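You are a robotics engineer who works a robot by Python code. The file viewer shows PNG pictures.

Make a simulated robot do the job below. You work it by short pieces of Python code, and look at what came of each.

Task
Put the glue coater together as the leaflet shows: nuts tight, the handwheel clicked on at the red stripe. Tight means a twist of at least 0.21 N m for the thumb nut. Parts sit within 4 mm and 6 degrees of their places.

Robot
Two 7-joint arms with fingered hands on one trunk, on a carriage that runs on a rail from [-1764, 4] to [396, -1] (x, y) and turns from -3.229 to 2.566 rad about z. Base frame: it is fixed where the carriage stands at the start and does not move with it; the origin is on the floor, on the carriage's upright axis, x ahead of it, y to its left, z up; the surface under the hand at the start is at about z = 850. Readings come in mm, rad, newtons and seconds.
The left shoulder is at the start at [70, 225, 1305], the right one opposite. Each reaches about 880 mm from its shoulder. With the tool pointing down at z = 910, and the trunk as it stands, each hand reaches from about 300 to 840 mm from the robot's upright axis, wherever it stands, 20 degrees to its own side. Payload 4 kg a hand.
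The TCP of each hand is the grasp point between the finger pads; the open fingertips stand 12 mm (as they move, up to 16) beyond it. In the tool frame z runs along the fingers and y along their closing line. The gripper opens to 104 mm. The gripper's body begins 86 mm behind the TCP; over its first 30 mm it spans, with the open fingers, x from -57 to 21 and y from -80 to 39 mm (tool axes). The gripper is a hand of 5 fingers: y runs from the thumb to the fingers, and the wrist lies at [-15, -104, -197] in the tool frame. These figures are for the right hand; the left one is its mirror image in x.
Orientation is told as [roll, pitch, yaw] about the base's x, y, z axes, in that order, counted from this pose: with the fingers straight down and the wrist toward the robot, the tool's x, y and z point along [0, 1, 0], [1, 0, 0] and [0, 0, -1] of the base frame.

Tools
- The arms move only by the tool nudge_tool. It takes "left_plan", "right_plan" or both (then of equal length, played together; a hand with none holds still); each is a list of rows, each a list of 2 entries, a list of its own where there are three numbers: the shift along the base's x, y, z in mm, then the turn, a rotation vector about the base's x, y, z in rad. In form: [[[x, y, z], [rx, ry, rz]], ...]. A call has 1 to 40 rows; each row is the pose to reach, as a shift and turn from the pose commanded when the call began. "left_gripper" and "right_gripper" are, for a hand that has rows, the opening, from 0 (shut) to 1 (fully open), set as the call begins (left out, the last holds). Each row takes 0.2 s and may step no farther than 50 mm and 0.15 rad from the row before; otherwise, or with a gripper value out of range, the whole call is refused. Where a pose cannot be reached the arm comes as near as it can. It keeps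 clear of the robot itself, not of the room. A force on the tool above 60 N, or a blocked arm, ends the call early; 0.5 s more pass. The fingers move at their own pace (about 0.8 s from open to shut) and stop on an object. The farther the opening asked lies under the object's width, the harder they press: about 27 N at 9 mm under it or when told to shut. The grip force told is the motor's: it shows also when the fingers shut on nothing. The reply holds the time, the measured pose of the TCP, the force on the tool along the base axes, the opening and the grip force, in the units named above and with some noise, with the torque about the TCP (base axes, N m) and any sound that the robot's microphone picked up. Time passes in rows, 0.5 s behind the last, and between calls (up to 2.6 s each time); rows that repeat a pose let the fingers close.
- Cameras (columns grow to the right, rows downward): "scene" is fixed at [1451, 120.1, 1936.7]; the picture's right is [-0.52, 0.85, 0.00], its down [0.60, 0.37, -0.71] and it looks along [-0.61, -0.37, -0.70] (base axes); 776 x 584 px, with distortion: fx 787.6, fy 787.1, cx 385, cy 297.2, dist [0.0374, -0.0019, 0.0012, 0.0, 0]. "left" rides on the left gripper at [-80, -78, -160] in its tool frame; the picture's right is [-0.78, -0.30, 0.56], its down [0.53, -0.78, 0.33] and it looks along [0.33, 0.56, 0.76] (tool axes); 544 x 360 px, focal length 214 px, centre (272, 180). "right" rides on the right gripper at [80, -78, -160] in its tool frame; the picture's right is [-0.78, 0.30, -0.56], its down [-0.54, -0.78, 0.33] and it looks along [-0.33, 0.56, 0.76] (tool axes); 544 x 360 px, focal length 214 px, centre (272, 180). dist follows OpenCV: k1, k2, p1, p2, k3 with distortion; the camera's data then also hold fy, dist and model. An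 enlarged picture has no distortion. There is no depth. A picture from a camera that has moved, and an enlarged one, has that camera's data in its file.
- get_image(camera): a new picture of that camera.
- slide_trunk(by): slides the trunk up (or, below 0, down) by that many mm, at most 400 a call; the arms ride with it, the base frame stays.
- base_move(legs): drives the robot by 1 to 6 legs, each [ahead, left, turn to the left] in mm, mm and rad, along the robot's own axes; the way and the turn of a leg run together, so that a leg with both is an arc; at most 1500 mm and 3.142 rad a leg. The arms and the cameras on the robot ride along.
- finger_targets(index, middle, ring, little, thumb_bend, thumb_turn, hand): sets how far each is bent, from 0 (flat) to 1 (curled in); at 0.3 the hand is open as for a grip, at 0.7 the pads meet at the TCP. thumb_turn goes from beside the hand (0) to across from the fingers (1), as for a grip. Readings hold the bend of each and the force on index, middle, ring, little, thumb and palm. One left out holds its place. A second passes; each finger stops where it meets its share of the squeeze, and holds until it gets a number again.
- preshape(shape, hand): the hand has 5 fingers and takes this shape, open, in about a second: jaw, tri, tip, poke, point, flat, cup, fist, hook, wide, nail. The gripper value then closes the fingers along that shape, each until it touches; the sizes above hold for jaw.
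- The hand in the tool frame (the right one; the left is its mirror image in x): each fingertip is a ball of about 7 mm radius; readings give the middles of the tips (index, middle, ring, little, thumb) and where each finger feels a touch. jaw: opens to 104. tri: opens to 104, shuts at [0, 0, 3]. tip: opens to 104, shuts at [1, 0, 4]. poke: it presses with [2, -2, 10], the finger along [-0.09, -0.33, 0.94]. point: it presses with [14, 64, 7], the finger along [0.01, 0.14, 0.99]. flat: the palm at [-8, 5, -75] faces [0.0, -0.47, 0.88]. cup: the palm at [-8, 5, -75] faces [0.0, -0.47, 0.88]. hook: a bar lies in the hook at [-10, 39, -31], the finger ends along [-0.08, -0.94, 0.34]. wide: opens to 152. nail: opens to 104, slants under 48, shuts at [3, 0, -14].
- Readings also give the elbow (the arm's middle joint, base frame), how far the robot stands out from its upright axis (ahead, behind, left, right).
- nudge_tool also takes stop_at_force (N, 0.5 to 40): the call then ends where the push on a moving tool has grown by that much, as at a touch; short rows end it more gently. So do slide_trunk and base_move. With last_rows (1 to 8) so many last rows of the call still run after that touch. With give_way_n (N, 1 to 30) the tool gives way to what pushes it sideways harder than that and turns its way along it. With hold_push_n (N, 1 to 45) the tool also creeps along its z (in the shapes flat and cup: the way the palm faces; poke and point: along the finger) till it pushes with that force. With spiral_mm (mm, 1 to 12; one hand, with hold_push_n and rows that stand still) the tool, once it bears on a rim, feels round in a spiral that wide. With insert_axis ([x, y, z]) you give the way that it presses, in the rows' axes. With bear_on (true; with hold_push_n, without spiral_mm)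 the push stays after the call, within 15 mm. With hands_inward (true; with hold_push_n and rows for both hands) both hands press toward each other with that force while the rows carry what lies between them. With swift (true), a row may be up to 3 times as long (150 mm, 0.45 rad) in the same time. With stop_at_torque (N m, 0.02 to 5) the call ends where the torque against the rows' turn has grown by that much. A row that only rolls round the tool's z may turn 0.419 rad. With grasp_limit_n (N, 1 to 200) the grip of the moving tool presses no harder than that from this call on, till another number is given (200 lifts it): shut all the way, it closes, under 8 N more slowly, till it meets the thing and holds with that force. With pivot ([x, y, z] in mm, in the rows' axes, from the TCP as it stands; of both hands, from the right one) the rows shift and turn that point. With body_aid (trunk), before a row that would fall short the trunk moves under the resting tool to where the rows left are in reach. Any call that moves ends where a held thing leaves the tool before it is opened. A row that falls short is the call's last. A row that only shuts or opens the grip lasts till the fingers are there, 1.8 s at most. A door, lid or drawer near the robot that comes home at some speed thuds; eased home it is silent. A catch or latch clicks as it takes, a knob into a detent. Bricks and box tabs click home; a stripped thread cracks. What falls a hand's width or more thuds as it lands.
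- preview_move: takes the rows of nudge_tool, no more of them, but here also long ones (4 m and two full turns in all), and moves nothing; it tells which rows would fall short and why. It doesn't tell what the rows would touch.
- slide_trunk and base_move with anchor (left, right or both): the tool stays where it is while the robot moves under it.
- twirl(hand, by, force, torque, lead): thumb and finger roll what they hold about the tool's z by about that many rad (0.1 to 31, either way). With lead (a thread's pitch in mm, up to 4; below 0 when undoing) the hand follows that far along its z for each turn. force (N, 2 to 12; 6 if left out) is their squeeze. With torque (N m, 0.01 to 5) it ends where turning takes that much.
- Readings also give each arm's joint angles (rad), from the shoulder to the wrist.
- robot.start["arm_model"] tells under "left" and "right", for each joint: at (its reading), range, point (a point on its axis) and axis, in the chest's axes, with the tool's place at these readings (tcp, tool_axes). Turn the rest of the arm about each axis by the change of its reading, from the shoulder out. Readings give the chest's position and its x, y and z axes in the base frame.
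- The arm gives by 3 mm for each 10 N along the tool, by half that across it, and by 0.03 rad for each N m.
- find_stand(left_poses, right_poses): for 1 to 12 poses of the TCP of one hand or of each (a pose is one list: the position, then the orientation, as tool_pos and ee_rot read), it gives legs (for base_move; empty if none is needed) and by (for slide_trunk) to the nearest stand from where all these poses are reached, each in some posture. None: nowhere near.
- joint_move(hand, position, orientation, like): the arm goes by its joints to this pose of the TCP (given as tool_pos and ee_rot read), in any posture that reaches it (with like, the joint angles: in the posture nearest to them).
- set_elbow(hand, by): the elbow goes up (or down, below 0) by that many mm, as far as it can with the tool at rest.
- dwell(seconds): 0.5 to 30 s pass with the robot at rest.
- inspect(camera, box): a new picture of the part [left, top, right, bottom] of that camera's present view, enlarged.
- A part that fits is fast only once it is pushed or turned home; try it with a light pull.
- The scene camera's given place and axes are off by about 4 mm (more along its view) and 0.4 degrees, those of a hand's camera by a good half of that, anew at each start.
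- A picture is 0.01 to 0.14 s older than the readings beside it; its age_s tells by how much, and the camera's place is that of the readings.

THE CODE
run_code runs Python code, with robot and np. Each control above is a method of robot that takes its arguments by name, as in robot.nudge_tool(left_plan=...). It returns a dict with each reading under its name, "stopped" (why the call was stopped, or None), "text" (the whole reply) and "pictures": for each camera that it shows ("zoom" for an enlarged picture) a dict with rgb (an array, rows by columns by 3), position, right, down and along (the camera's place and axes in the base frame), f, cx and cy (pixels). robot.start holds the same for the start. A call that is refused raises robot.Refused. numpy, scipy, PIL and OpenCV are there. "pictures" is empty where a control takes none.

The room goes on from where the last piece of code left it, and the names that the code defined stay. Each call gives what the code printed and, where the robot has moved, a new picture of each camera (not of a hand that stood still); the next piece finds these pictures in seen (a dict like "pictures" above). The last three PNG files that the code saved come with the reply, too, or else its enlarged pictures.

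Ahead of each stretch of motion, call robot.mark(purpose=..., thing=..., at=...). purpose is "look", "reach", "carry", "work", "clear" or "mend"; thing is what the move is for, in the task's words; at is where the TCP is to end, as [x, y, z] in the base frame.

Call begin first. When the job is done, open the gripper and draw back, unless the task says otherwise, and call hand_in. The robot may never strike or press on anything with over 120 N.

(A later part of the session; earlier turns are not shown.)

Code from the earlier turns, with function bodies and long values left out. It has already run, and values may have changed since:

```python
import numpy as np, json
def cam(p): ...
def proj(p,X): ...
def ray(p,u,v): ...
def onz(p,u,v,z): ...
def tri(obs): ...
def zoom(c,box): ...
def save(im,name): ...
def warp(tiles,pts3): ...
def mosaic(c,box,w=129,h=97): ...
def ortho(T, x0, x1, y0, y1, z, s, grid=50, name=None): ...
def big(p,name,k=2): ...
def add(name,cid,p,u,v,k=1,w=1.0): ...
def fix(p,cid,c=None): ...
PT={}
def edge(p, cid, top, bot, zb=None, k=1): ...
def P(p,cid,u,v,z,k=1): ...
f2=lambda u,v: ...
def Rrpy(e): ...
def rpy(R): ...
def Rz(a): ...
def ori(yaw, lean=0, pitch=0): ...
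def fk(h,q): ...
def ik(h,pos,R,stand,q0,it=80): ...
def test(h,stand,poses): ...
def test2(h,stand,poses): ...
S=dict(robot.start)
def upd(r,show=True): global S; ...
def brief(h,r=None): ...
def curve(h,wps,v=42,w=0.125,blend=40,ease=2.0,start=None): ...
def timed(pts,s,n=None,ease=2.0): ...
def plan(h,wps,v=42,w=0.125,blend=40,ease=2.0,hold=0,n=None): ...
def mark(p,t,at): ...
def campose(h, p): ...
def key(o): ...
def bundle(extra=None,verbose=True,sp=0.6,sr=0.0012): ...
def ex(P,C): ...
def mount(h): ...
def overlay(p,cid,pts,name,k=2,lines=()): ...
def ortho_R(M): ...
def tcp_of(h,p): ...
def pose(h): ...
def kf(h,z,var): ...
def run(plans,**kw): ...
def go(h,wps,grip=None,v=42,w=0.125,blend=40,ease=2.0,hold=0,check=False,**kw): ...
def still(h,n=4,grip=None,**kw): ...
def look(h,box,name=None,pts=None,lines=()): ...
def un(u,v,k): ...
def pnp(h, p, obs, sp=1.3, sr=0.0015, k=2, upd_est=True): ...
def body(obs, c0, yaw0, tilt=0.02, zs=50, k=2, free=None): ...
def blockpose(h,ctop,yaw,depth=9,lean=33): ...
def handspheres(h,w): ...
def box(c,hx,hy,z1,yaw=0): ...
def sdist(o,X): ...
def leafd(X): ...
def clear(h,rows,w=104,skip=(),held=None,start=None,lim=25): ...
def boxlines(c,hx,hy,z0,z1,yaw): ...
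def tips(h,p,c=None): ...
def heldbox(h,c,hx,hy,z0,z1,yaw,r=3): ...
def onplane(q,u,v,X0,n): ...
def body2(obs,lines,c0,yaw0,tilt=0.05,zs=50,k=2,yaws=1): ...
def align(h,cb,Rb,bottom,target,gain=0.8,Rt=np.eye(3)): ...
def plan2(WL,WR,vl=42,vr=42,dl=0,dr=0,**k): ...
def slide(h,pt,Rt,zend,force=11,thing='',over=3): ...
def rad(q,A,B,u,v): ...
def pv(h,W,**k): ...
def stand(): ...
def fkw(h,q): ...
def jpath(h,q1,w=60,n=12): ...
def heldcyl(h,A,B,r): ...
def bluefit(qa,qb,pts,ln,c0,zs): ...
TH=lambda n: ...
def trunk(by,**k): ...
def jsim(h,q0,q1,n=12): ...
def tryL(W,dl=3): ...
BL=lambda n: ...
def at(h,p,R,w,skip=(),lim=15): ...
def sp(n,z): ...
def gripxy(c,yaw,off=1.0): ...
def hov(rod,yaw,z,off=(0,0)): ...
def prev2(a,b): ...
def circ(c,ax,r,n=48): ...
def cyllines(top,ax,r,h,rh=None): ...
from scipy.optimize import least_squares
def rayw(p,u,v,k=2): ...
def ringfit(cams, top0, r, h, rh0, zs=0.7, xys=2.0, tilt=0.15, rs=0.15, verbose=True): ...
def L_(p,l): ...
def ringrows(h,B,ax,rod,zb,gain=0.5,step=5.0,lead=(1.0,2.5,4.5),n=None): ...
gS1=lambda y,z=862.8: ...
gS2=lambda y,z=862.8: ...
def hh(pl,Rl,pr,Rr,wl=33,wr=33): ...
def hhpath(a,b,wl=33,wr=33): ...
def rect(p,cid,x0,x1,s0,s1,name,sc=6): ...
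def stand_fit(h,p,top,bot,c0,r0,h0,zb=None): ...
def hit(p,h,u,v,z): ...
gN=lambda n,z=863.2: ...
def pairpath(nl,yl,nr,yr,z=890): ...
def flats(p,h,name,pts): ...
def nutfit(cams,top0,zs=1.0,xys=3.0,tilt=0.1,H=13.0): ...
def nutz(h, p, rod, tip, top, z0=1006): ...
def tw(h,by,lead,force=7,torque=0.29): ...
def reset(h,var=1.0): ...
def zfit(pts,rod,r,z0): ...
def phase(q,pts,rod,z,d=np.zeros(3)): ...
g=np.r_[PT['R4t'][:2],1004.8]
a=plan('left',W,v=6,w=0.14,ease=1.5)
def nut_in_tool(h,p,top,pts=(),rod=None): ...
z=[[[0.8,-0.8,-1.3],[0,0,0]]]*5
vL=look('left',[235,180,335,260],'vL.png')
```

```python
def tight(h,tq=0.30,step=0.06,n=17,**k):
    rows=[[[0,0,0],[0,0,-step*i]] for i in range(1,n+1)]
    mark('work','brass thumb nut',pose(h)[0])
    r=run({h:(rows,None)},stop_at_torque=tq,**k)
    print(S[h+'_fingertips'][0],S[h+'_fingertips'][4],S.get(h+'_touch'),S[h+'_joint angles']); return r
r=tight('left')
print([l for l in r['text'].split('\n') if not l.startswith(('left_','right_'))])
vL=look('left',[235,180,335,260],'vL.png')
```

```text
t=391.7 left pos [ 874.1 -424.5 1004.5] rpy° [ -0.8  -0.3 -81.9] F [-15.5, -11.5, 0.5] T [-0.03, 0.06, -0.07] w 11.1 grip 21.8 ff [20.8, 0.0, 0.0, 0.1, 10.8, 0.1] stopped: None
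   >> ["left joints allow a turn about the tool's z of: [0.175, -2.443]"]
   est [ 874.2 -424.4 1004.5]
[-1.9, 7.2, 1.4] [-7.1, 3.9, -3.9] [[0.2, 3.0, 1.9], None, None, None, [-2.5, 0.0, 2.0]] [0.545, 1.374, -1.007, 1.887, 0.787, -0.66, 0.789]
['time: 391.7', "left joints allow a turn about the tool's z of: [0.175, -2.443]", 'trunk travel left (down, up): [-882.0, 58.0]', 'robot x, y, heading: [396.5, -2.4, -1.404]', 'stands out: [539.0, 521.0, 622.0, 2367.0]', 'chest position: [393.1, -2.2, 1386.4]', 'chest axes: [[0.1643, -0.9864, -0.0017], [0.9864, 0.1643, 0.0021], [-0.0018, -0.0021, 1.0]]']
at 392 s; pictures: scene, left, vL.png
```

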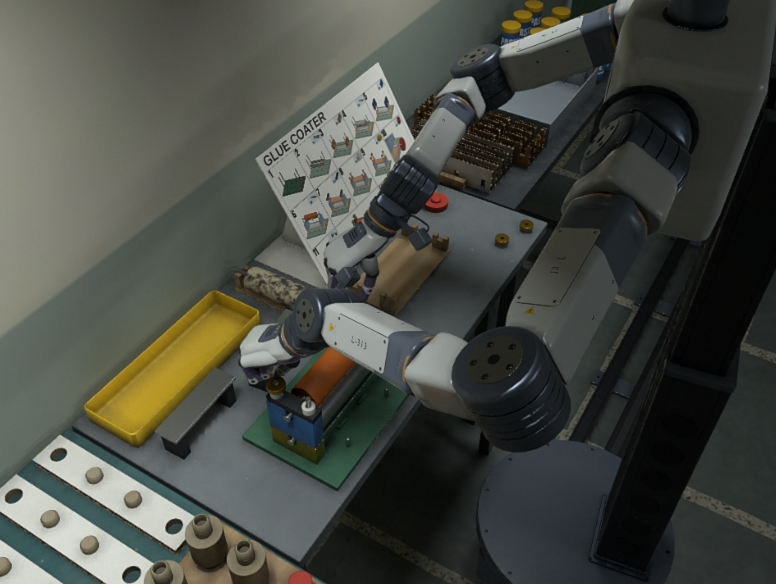

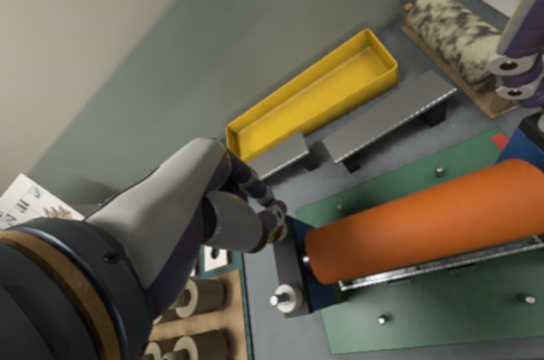

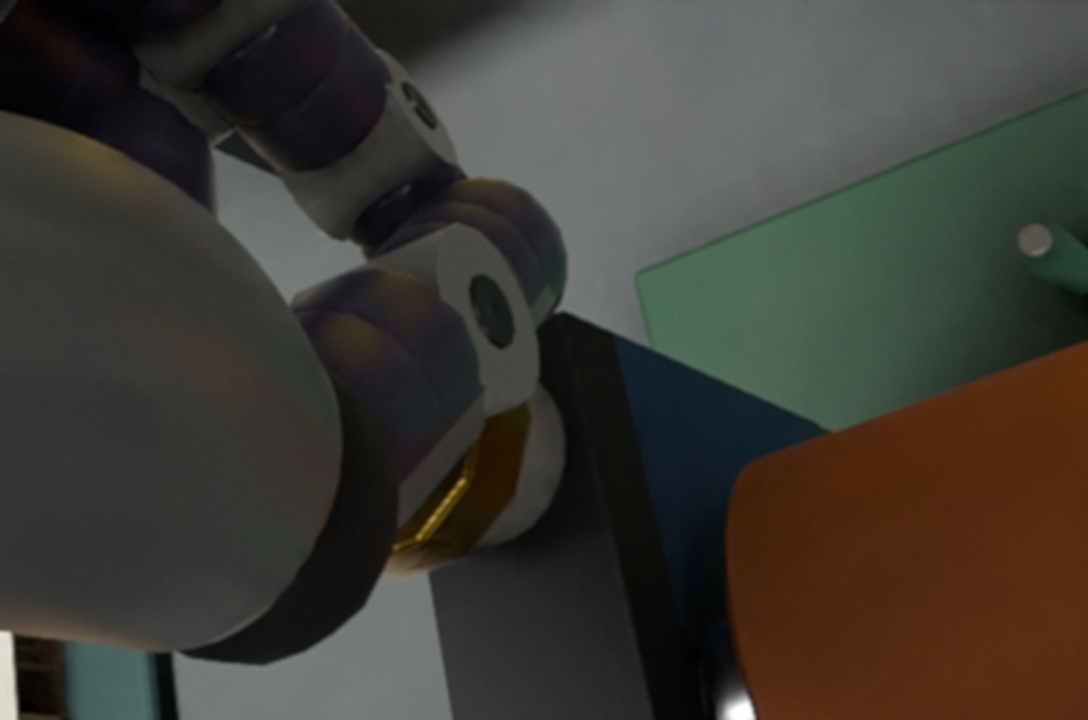

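```python
print(robot.preview_move(left_plan=[[[0,0,0],[0,0,0]]])['text'])
p,R=pose('left'); print(np.round(p+np.array(S['left_fingertips'])@R.T,0))
```

```text
every row is in reach
left fingertips at the last pose, as now bent (base frame): [[884.0, -425.0, 1002.0], [892.0, -413.0, 1062.0], [908.0, -409.0, 1068.0], [920.0, -406.0, 1074.0], [878.0, -423.0, 1006.0]]
[[ 873. -432. 1003.]
 [ 883. -420. 1063.]
 [ 899. -416. 1069.]
 [ 912. -413. 1075.]
 [ 868. -429. 1009.]]
at 392 s; pictures: scene
```

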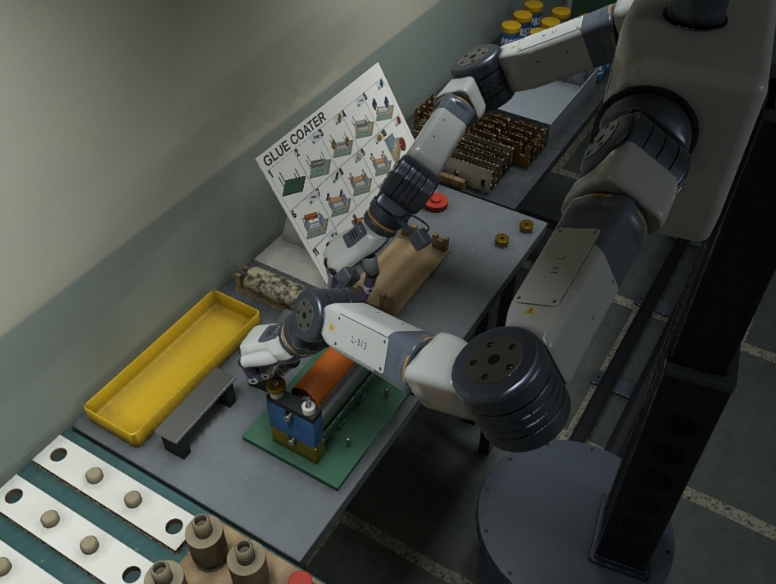

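```python
cmd=pose('left')[0]+[10.5,7,-1]
rows=[[[-8,-5.5,0],[0,0,0]],[[-14,-10,3],[0,0,0]],[[-14,-10,13],[0,0,0.03]],[[-11,-8,22],[0,0,0.15]],[[-7,-5,26],[0,0,0.29]],[[-3,-2,27],[0,0,0.43]],[[0,0,27],[0,0,0.57]],[[0,0,27],[0,0,0.71]],[[0,0,27],[0,0,0.83]],[[0,0,27],[0,0,0.88]]]
print(robot.preview_move(left_plan=rows)['text'])
mark('mend','brass thumb nut',cmd+[0,0,27])
r=run({'left':(rows,0.08)}); reset('left')
print(S['left_joint angles'],S['left_fingertips'])
vL=look('left',[235,180,335,260],'vL.png')
sc=look('scene',[240,280,420,440],'sc.png')
```

```text
every row is in reach
left fingertips at the last pose, as now bent (base frame): [[889.0, -423.0, 1029.0], [886.0, -409.0, 1089.0], [893.0, -394.0, 1095.0], [898.0, -383.0, 1101.0], [884.0, -426.0, 1033.0]]
t=393.1 left pos [ 871.1 -425.8 1017.9] rpy° [ -0.1   0.1 -77.9] F [-0.5, -0.3, 0.5] T [0.02, 0.0, 0.0] w 7.6 grip 0.1 ff [0.0, 0.0, 0.1, 0.0, 0.0, 0.1] stopped: stopped in row 5 (left hand): the held thing left the tool; the commanded pose is now the measured one
   >> ["left joints allow a turn about the tool's z of: [3.316, -2.443]", 'stopped in row 5 (left hand): the held thing left the tool; the commanded pose is now the measured one']
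   est [ 871.1 -425.8 1018. ]
[0.559, 1.358, -0.974, 1.925, 0.744, -0.777, 0.878] [[-1.6, 11.1, 4.0], [9.4, -4.1, -50.4], [25.4, -5.5, -58.0], [37.2, -8.3, -65.0], [0.4, -11.4, 3.3]]
at 393 s; pictures: scene, left, vL.png, sc.png
```

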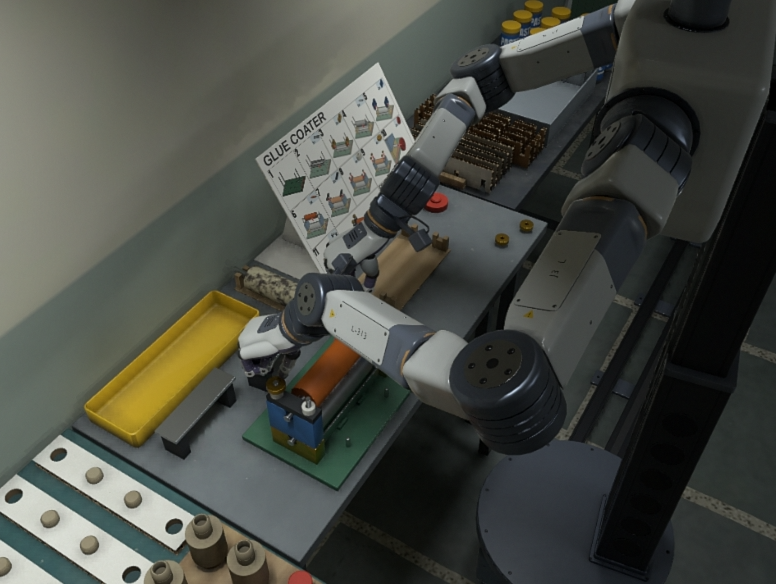

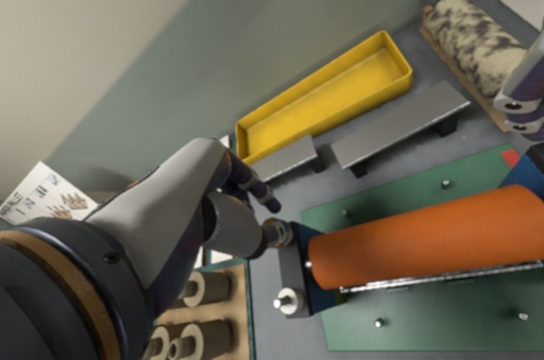

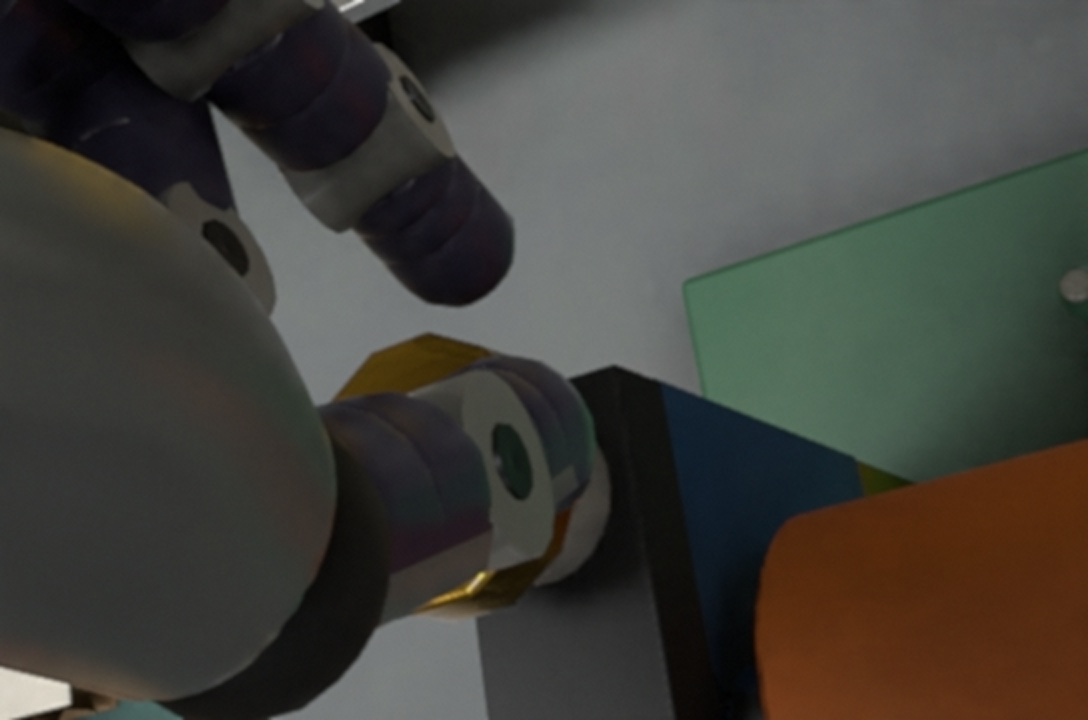

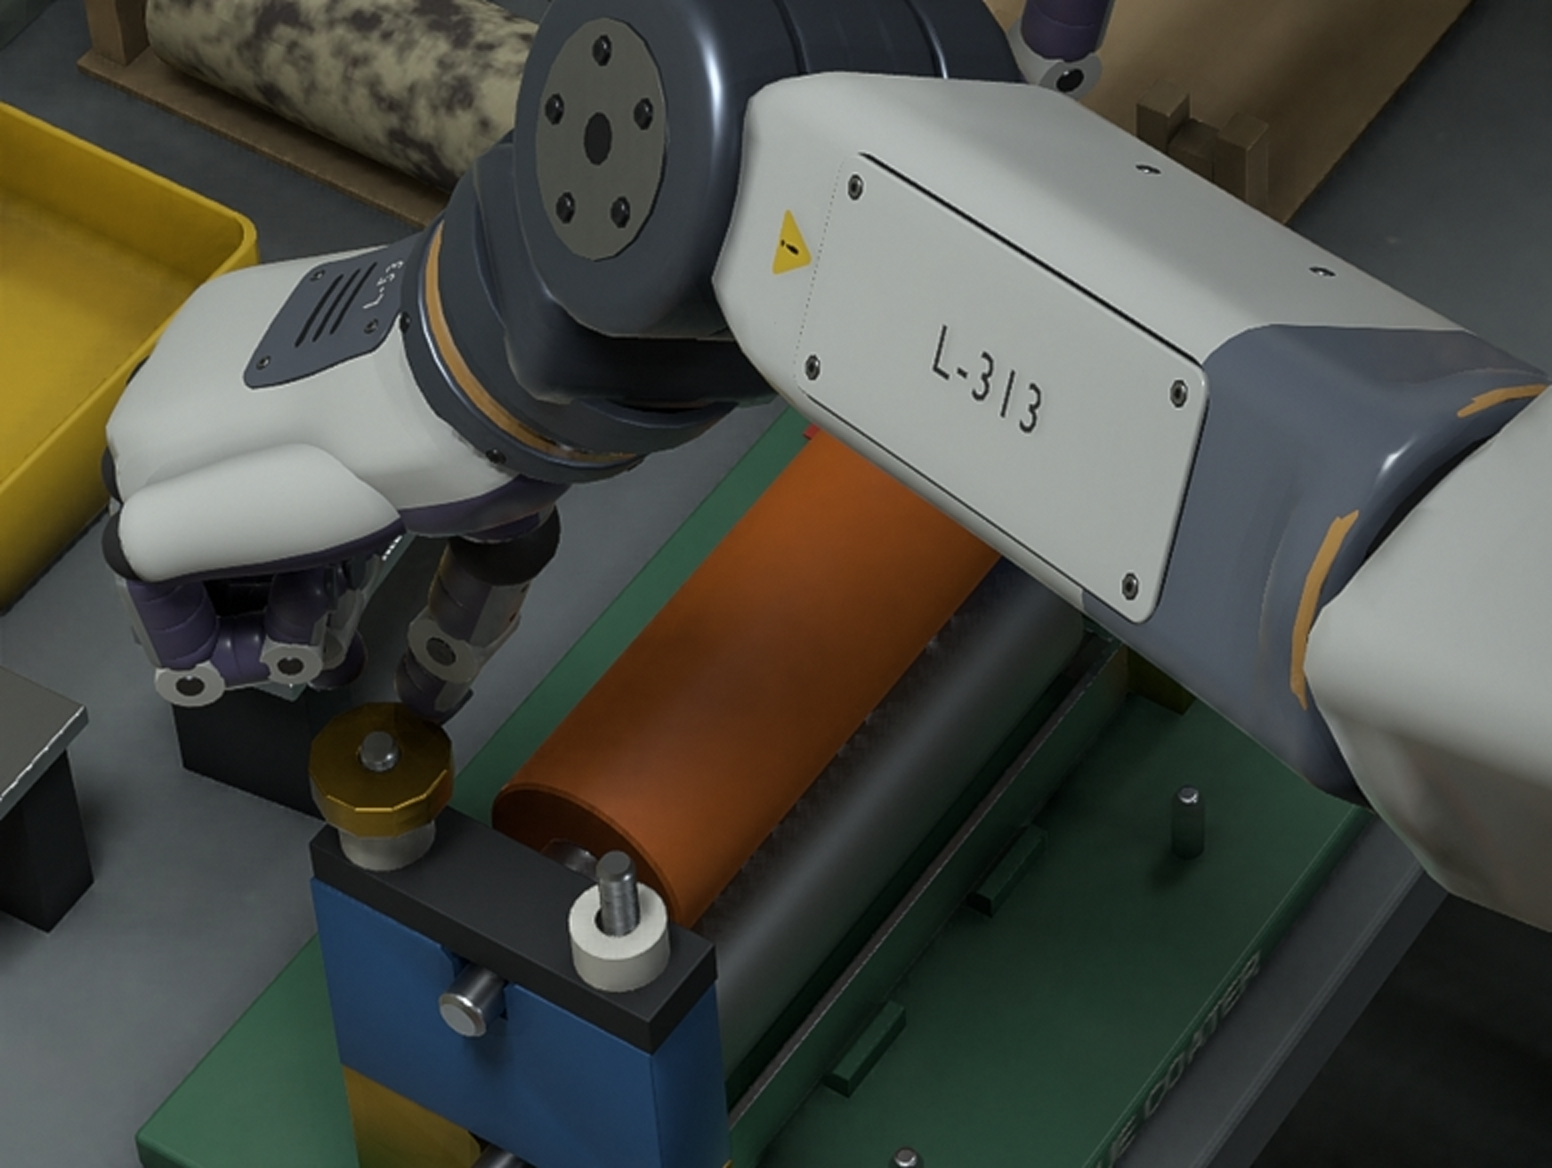

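```python
sc=look('scene',[255,370,300,405],'sc.png')
```

```text
at 393 s; pictures: sc.png
```

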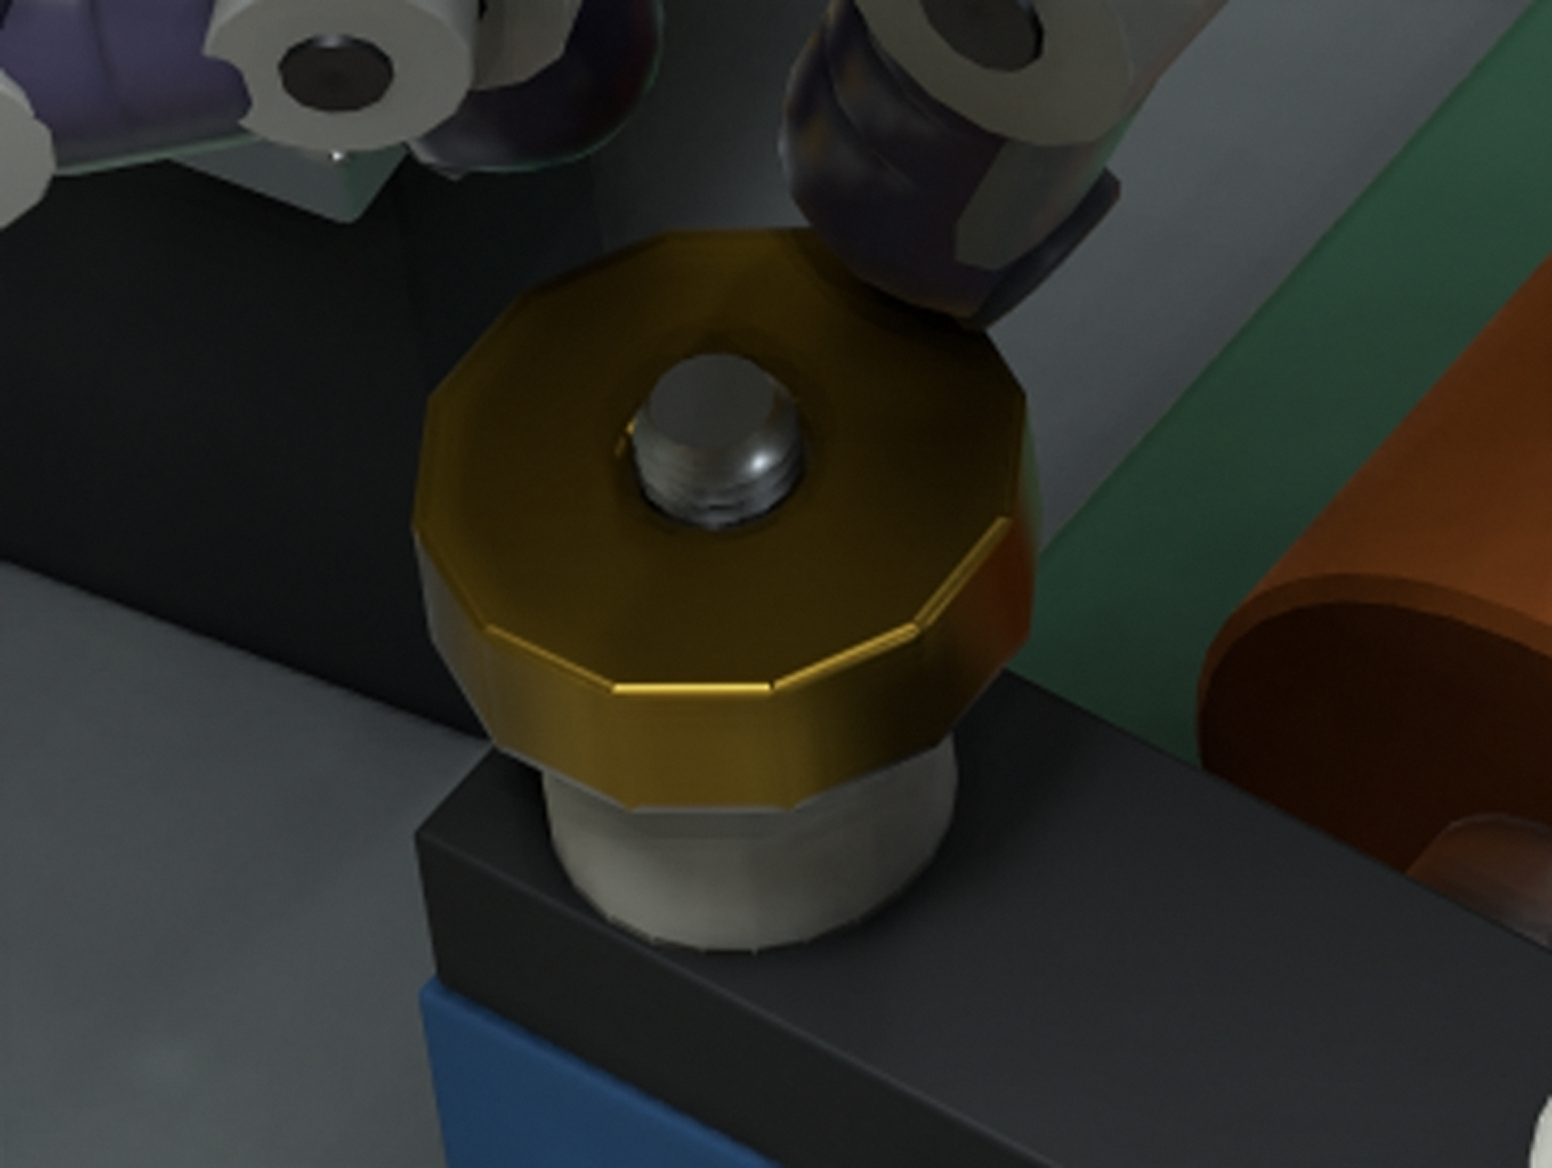

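```python
def ph_free(p,cid,pts,z=1005.5):
    Y=np.array([hit(p,cid,u,v,z) for u,v in pts]); s=least_squares(lambda x: np.linalg.norm(Y[:,:2]-x[:2],axis=1)-x[2],np.r_[Y[:,:2].mean(0),15])
    a_=np.arctan2(*(Y[:,:2]-s.x[:2])[:,[1,0]].T); m=np.degrees(np.angle(np.exp(12j*a_).mean())/12); print('centre',np.round(s.x,2),'flats',round((m+15)%30,1)); return (m+15)%30
ph=ph_free(sc,'scene',[(670,230),(520,297),(428,397),(413,527),(487,632),(613,692),(774,690),(922,630),(1012,520),(1027,393)])
y0=-30+(ph-30 if ph>15 else ph); print(y0)
g=np.r_[PT['R4t'][:2],1004.3]
W=[(pose('left')[0]+[2,1,10],ori(-72),5),(g+[0,0,25],ori(y0))]
a=plan('left',W,v=8,w=0.14,ease=1.5); print(len(a),robot.preview_move(left_plan=a)['text'][:60])
at('left',g+[0,0,25],ori(y0),110,lim=25)
print(hh(g+[0,0,25],ori(y0),*pose('right'),110,28))
```

```text
centre [ 884.35 -417.73   14.92] flats 2.1
-27.946072718099792
9 every row is in reach
left fingertips at the last pose, as n
clearance {}
(np.float64(78.1), [15.0, -104.0, -197.0, 50.0], [80.0, -78.0, -163.0, 22.0])
at 393 s; pictures: scene
```

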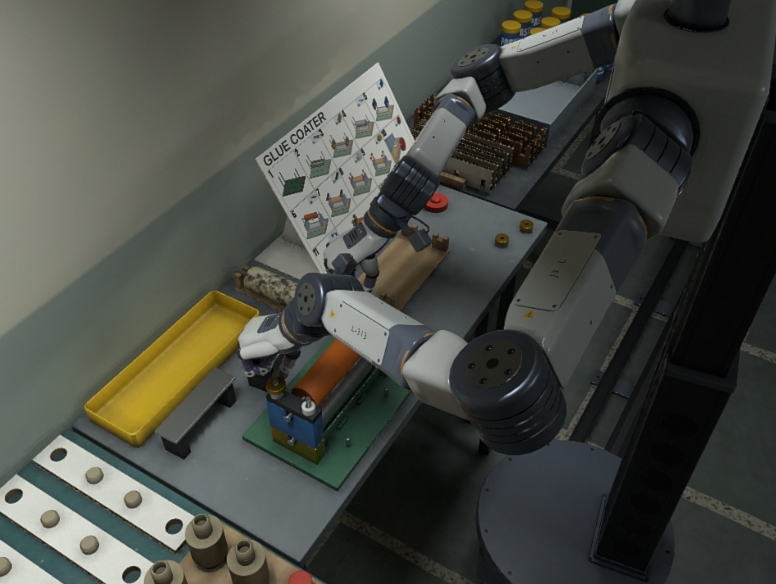

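```python
mark('mend','brass thumb nut',g)
r=run({'left':(a,None)})
r=robot.preshape(shape='tri',hand='left'); upd(r)
a=plan('left',[(g,ori(y0))],v=7,n=5)
r=run({'left':(a,0.40)},stop_at_force=6)
print(S['left_joint angles'],S['left_fingertips'])
vL=look('left',[235,180,335,260],'vL.png')
```

```text
t=395.4 left pos [ 885.2 -420.6 1027.6] rpy° [ -0.3   0.1 -27.8] F [0.3, 0.2, -0.7] T [0.0, 0.02, -0.02] w 8.1 grip 0.2 ff [0.0, 0.1, 0.0, 0.1, 0.0, 0.0] stopped: None
   >> ["left joints allow a turn about the tool's z of: [4.189, -1.571]"]
   est [ 885.  -419.5 1028.2]
t=398.1 left pos [ 883.4 -418.1 1005. ] rpy° [  0.3  -0.1 -27.9] F [-0.3, 0.4, -0.1] T [0.04, -0.03, -0.01] w 41.7 grip 0.1 ff [0.0, 0.1, 0.1, 0.0, 0.0, 0.0] stopped: None
   >> ["left joints allow a turn about the tool's z of: [1.222, -1.571]"]
   est [ 884.  -417.8 1004.6]
[0.559, 1.14, -0.925, 1.936, 0.463, -1.482, 1.696] [[-8.8, 26.8, 4.0], [9.4, 27.8, 4.0], [24.8, -7.2, -55.3], [35.8, -9.0, -62.4], [0.0, -28.7, 3.3]]
at 398 s; pictures: scene, left, vL.png
```

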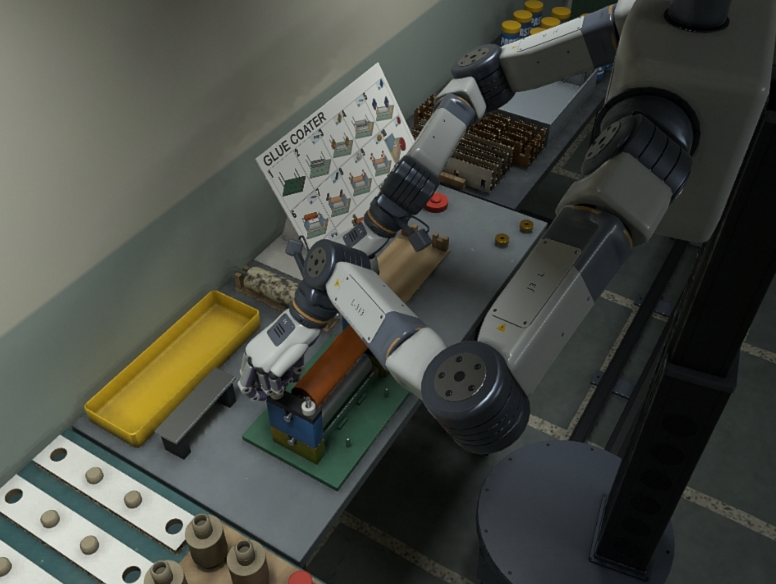

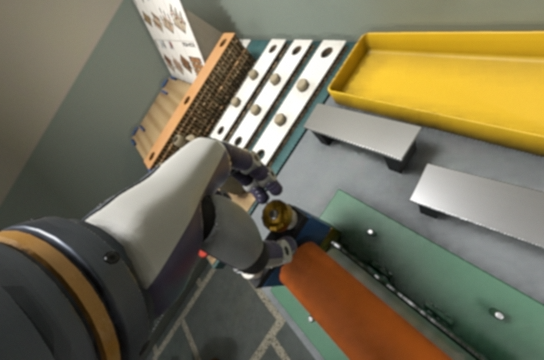

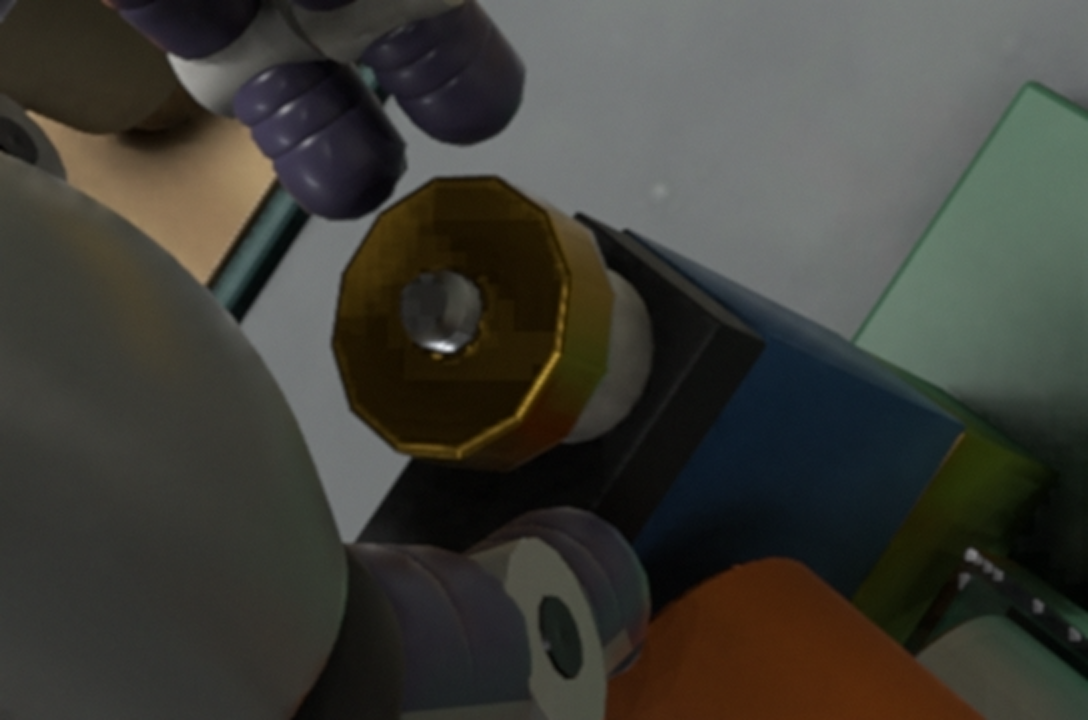

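```python
rel=nut_in_tool('left',vL,[(434,179),(496,175),(546,209),(570,275),(565,352),(525,421),(461,461),(397,456),(350,411),(331,344),(341,275),(379,214)])
z=[[[float(0.6*rel[0]),float(0.6*rel[1]),-0.3],[0,0,0]]]*5
mark('work','brass thumb nut',pose('left')[0]+z[0][0])
r=run({'left':(z,0.0)},grasp_limit_n=18)
print(S['left_fingertips'],S['left_finger forces'],S.get('left_touch'))
r=tight('left',tq=0.28,step=0.05,n=6)
vL=look('left',[235,180,335,260],'vL.png')
```

```text
nut [ 884.4  -419.04 1006.97] tcp [ 883.45 -418.66 1005.59] in tool [ 0.12  1.02 -1.37] world [ 0.95 -0.38  1.38] flats 2.6 res 2.4
t=400.4 left pos [ 883.8 -417.2 1004.6] rpy° [  0.3  -0.1 -27.9] F [0.2, 0.8, -0.6] T [0.02, -0.01, -0.02] w 21.7 grip 17.9 ff [8.4, 7.4, 0.0, 0.1, 15.2, 0.0] stopped: None
   >> ["left joints allow a turn about the tool's z of: [1.222, -1.571]"]
   est [ 884.3 -417.7 1004.4]
[[-8.1, 18.0, 4.2], [8.9, 16.4, 3.4], [24.9, -5.4, -64.9], [36.0, -6.5, -69.7], [0.1, -18.5, 3.2]] [8.4, 7.4, 0.0, 0.1, 15.2, 0.0] [[-8.4, 13.8, 3.3], [6.2, 12.5, 3.4], None, None, [-1.1, -13.1, 3.4]]
t=402.5 left pos [ 884.1 -416.9 1004.4] rpy° [  0.3   0.2 -44.6] F [2.3, 1.9, 0.4] T [-0.01, -0.02, 0.19] w 21.2 grip 18.4 ff [9.6, 15.2, 0.0, 0.0, 16.9, 0.0] stopped: None
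   >> ["left joints allow a turn about the tool's z of: [0.873, -1.92]"]
   est [ 884.2 -417.4 1004.4]
[-8.9, 18.1, 4.0] [-3.0, -17.9, 2.2] [[-6.6, 13.0, 4.3], [6.9, 14.6, 3.0], None, None, [-2.5, -13.4, 2.3]] [0.525, 1.241, -0.937, 1.962, 0.489, -1.222, 1.484]
at 403 s; pictures: scene, left, vL.png
```

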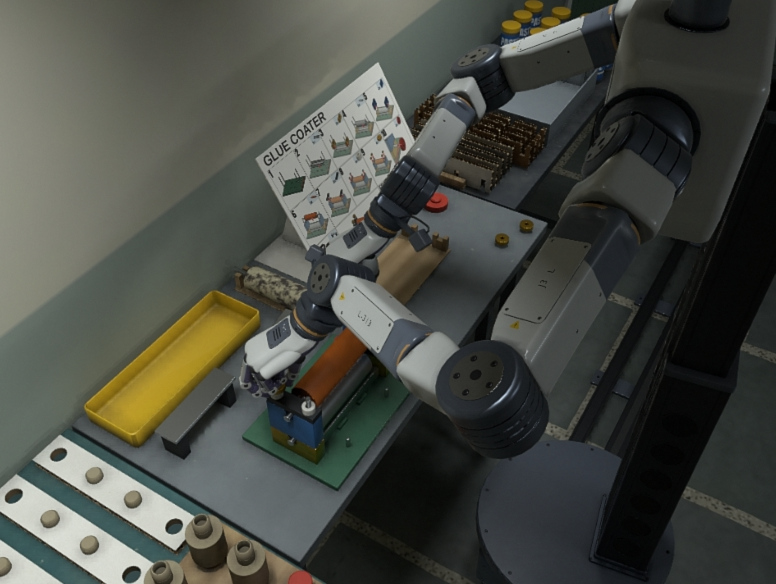

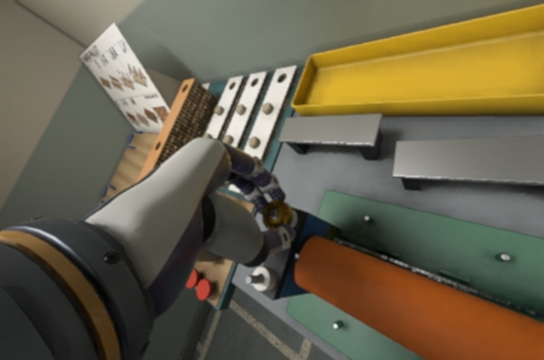

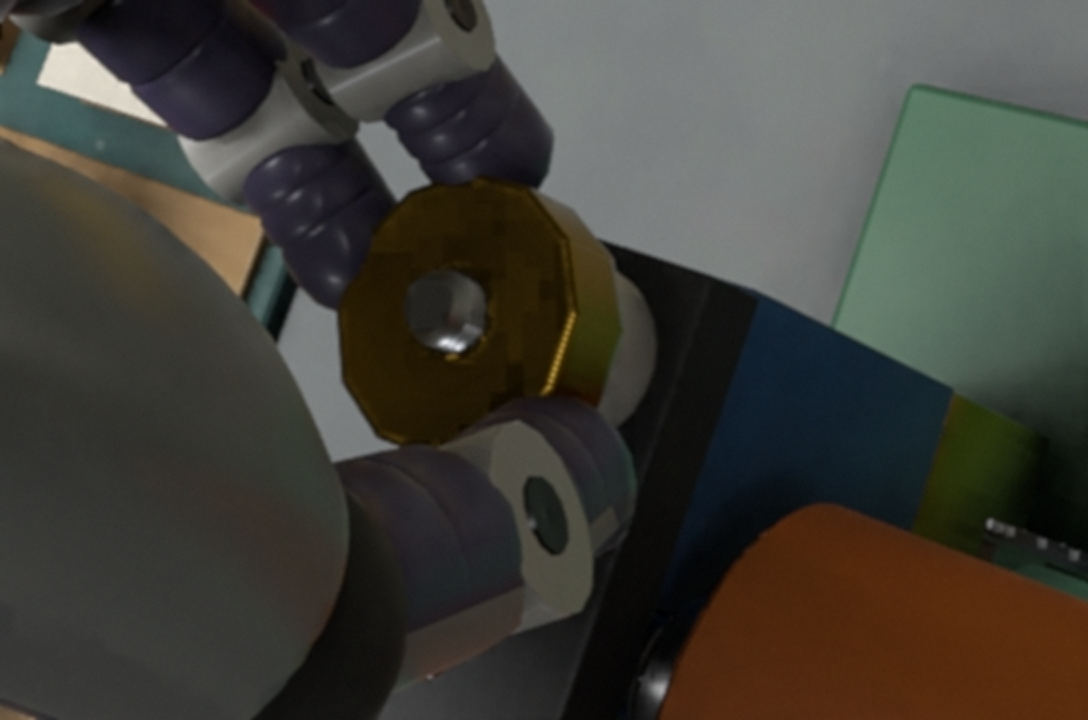

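```python
ph_free(vL,'left',[(474,179),(533,187),(570,240),(578,313),(385,439),(343,383),(338,312),(413,189)])
r=tight('left',tq=0.12,step=0.04,n=6)
vL=look('left',[235,180,335,260],'vL.png')
```

```text
centre [ 884.78 -418.96   14.81] flats 0.6
t=405.1 left pos [ 882.9 -417.6 1004.7] rpy° [  0.1   0.1 -58.6] F [-2.5, -0.5, 0.5] T [0.04, 0.0, 0.19] w 20.3 grip 17.6 ff [6.0, 10.0, 0.0, 0.0, 17.9, 0.0] stopped: None
   >> ["left joints allow a turn about the tool's z of: [0.698, -2.094]"]
   est [ 883.7 -417.5 1004.5]
[-8.8, 15.3, 3.1] [-0.1, -18.3, 2.7] [[-6.8, 12.0, 2.8], [7.0, 14.0, 3.8], None, None, [2.0, -13.9, 2.8]] [0.513, 1.309, -0.949, 1.953, 0.543, -1.004, 1.279]
at 405 s; pictures: scene, left, vL.png
```

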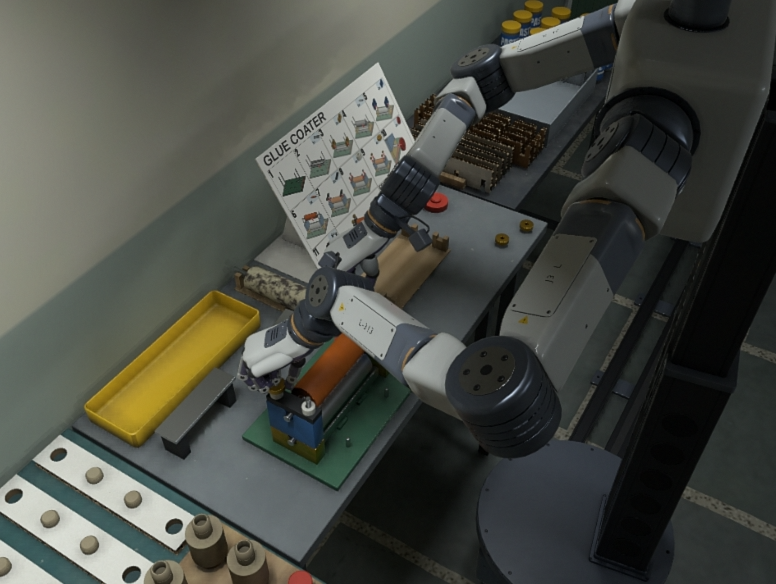

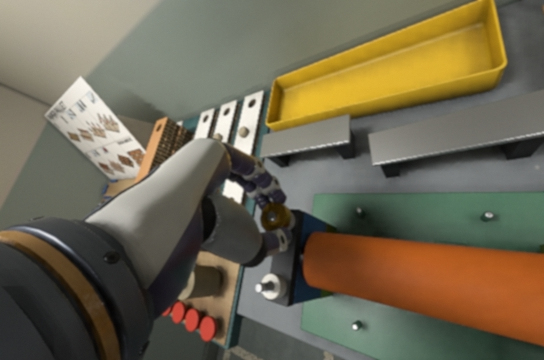

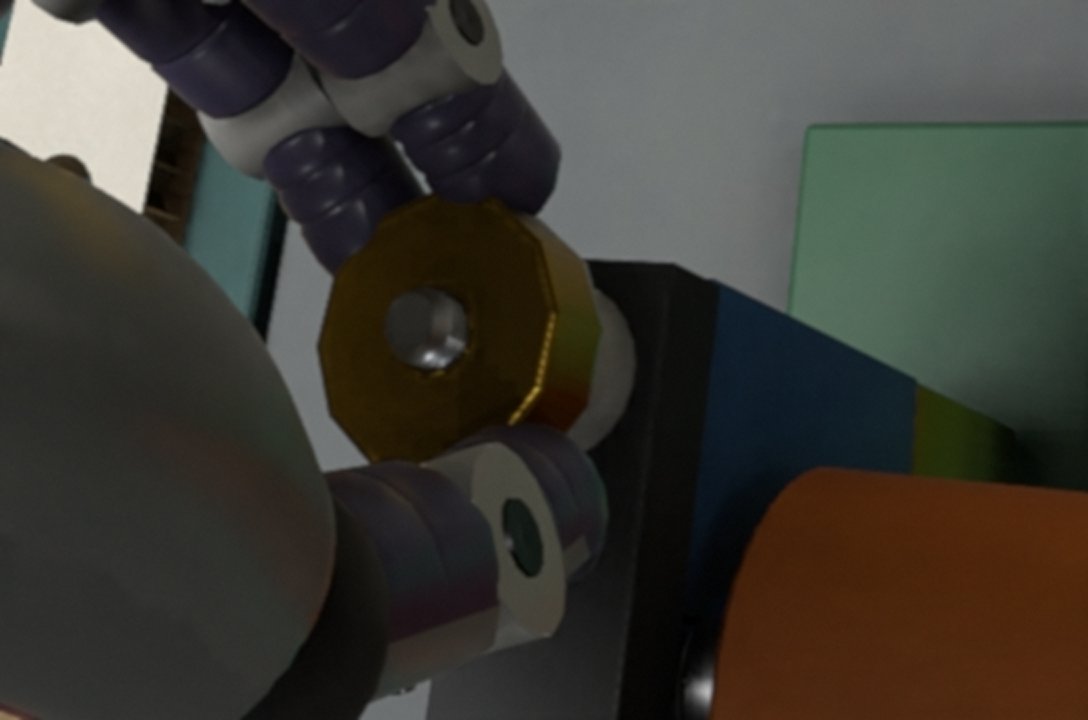

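```python
ph_free(vL,'left',[(432,195),(498,198),(543,243),(557,316),(543,392),(329,412),(318,346),(333,277)])
z=[[[0.3,0.1,0],[0,0,0]]]*3
mark('work','brass thumb nut',pose('left')[0])
r=run({'left':(z,0.0)},grasp_limit_n=200)
print(S['left_fingertips'],S['left_finger forces'],S.get('left_touch'))
r=tight('left',tq=0.13,step=0.04,n=5)
vL=look('left',[235,180,335,260],'vL.png')
```

```text
centre [ 885.37 -417.83   14.9 ] flats 24.3
t=406.2 left pos [ 882.6 -417.6 1004.5] rpy° [  0.    0.1 -58.6] F [-3.7, -1.7, -0.6] T [-0.02, -0.02, 0.24] w 19.1 grip 27.3 ff [10.6, 15.0, 0.1, 0.1, 27.2, 0.0] stopped: None
   >> ["left joints allow a turn about the tool's z of: [0.698, -2.094]"]
   est [ 883.5 -417.4 1004.5]
[[-8.9, 15.1, 3.1], [8.8, 18.1, 4.0], [25.7, -4.3, -65.3], [37.0, -5.1, -70.1], [-0.1, -18.3, 2.7]] [10.6, 15.0, 0.1, 0.1, 27.2, 0.0] [[-6.7, 12.9, 3.0], [7.6, 14.4, 4.2], None, None, [2.4, -12.7, 2.1]]
t=408.6 left pos [ 883.9 -418.6 1004.7] rpy° [  0.2   0.  -69.7] F [-4.0, 0.5, 0.2] T [0.0, 0.02, 0.27] w 19.4 grip 27.2 ff [11.4, 14.5, 0.0, 0.1, 29.7, 0.1] stopped: None
   >> ["left joints allow a turn about the tool's z of: [0.349, -2.269]"]
   est [ 883.7 -417.9 1004.6]
[-9.7, 16.0, 3.8] [-3.0, -18.5, 2.8] [[-6.7, 11.8, 3.9], [7.4, 11.9, 2.7], None, None, [-0.6, -14.3, 2.4]] [0.513, 1.353, -0.965, 1.929, 0.628, -0.833, 1.072]
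at 409 s; pictures: scene, left, vL.png
```

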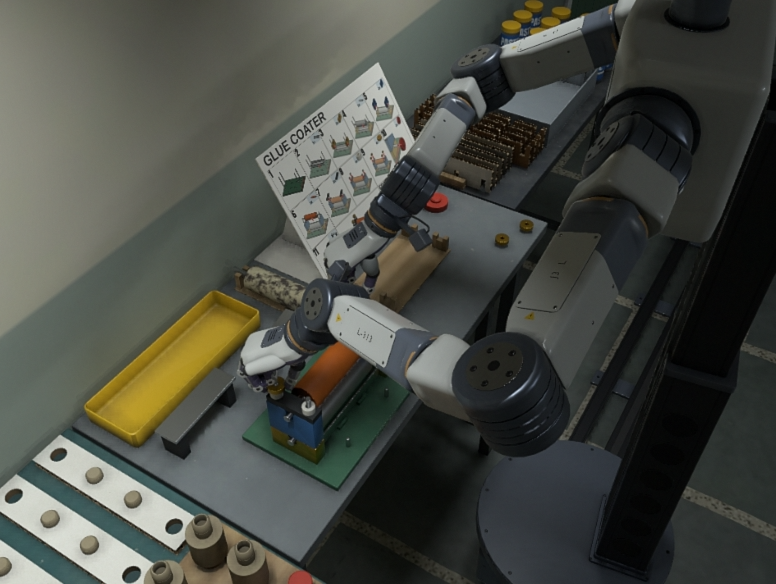

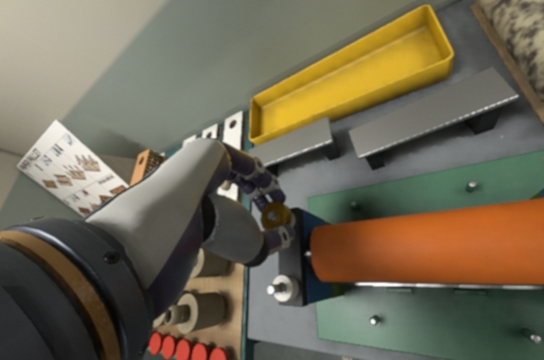

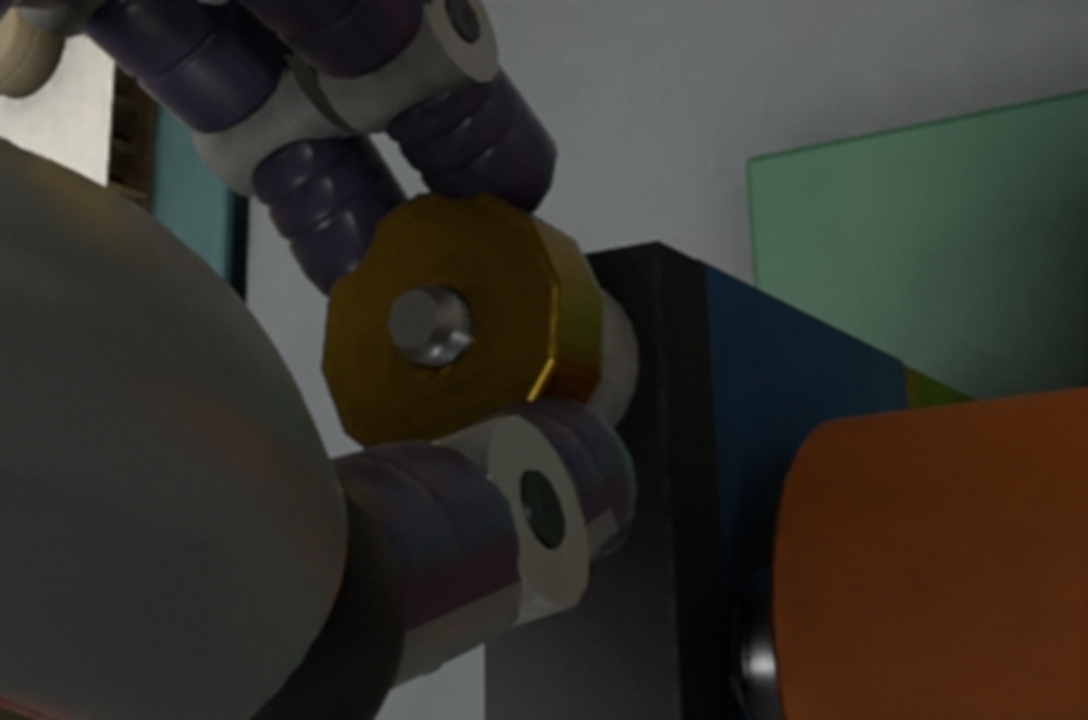

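```python
ph_free(vL,'left',[(420,195),(484,194),(536,221),(561,287),(557,361),(346,432),(322,365),(329,293)])
def tq(h,n=4):
    v=[]
    for i in range(n):
        r=robot.dwell(seconds=0.5); upd(r); v.append(r[h+'_torque'][2])
    print('Tz',v,'mean',round(np.mean(v),3),'F',r.get(h+'_mean force')); return np.mean(v)
tq('left',4)
print([l for l in S['text'].split('\n') if 'torque' in l or 'mean' in l])
```

```text
centre [ 883.35 -416.39   14.86] flats 22.8
Tz [0.38, 0.34, 0.34, 0.34] mean 0.35 F [-5.01, 0.91, -0.25]
['left_mean force: [-5.01, 0.91, -0.25]', 'left_torque: [0.02, 0.04, 0.34]', 'right_mean force: [1.8, -1.41, -0.47]', 'right_torque: [0.0, -0.02, -0.04]']
at 411 s; pictures: scene
```

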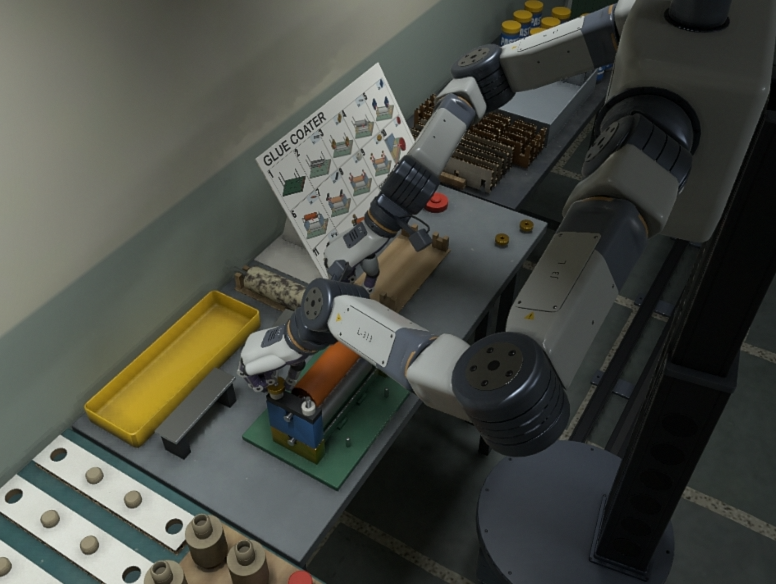

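```python
mark('clear','brass thumb nut',pose('left')[0]+[0,0,28])
rows=[[[0,0,0],[0,0,0]]]*2+[[[0,0,7],[0,0,0.02]],[[0,0,20],[0,0,0.08]],[[0,0,28],[0,0,0.12]]]
r=run({'left':(rows,0.40)})
vR=look('right',[222,192,312,252],'vR0.png')
r=tw('right',18.5,1.5,force=7,torque=0.06); reset('right')
vR=look('right',[222,192,312,252],'vR.png')
```

```text
t=413.5 left pos [ 884.7 -418.5 1033.5] rpy° [  0.2   0.1 -63.4] F [0.2, -0.3, -0.8] T [-0.03, 0.0, -0.01] w 42.8 grip 0.1 ff [0.0, 0.1, 0.0, 0.0, 0.0, 0.0] stopped: None
   >> ["left joints allow a turn about the tool's z of: [3.665, -2.094]"]
   est [ 884.1 -418.1 1033. ]
time: 416.5
right_tool_pos: [673.9, -417.6, 1010.6]
right_ee_rot: [0.01, -0.002, -0.703]
right_wrist_force: [0.2, 0.6, -0.4]
right_torque: [-0.01, 0.0, -0.01]
right_width: 31.0
right_gripper_force: 0.0
right_finger forces: [0.0, 0.0, 0.0, 0.0, 0.0, 0.0]
right_fingertips: [[0.2, 22.3, 4.1], [-9.3, -2.5, -50.9], [-25.1, -4.7, -59.4], [-36.9, -7.5, -64.7], [1.1, -23.1, 2.6]]
right_joint angles: [1.079, -0.035, -1.593, 1.518, 0.559, -1.138, 0.991]
fingers rolled: 0.785
strokes: 1
stopped: the twist at the wrist rose to the torque asked for
stopped: the twist at the wrist rose to the torque asked for
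at 417 s; pictures: scene, right, left, vR0.png, vR.png
```

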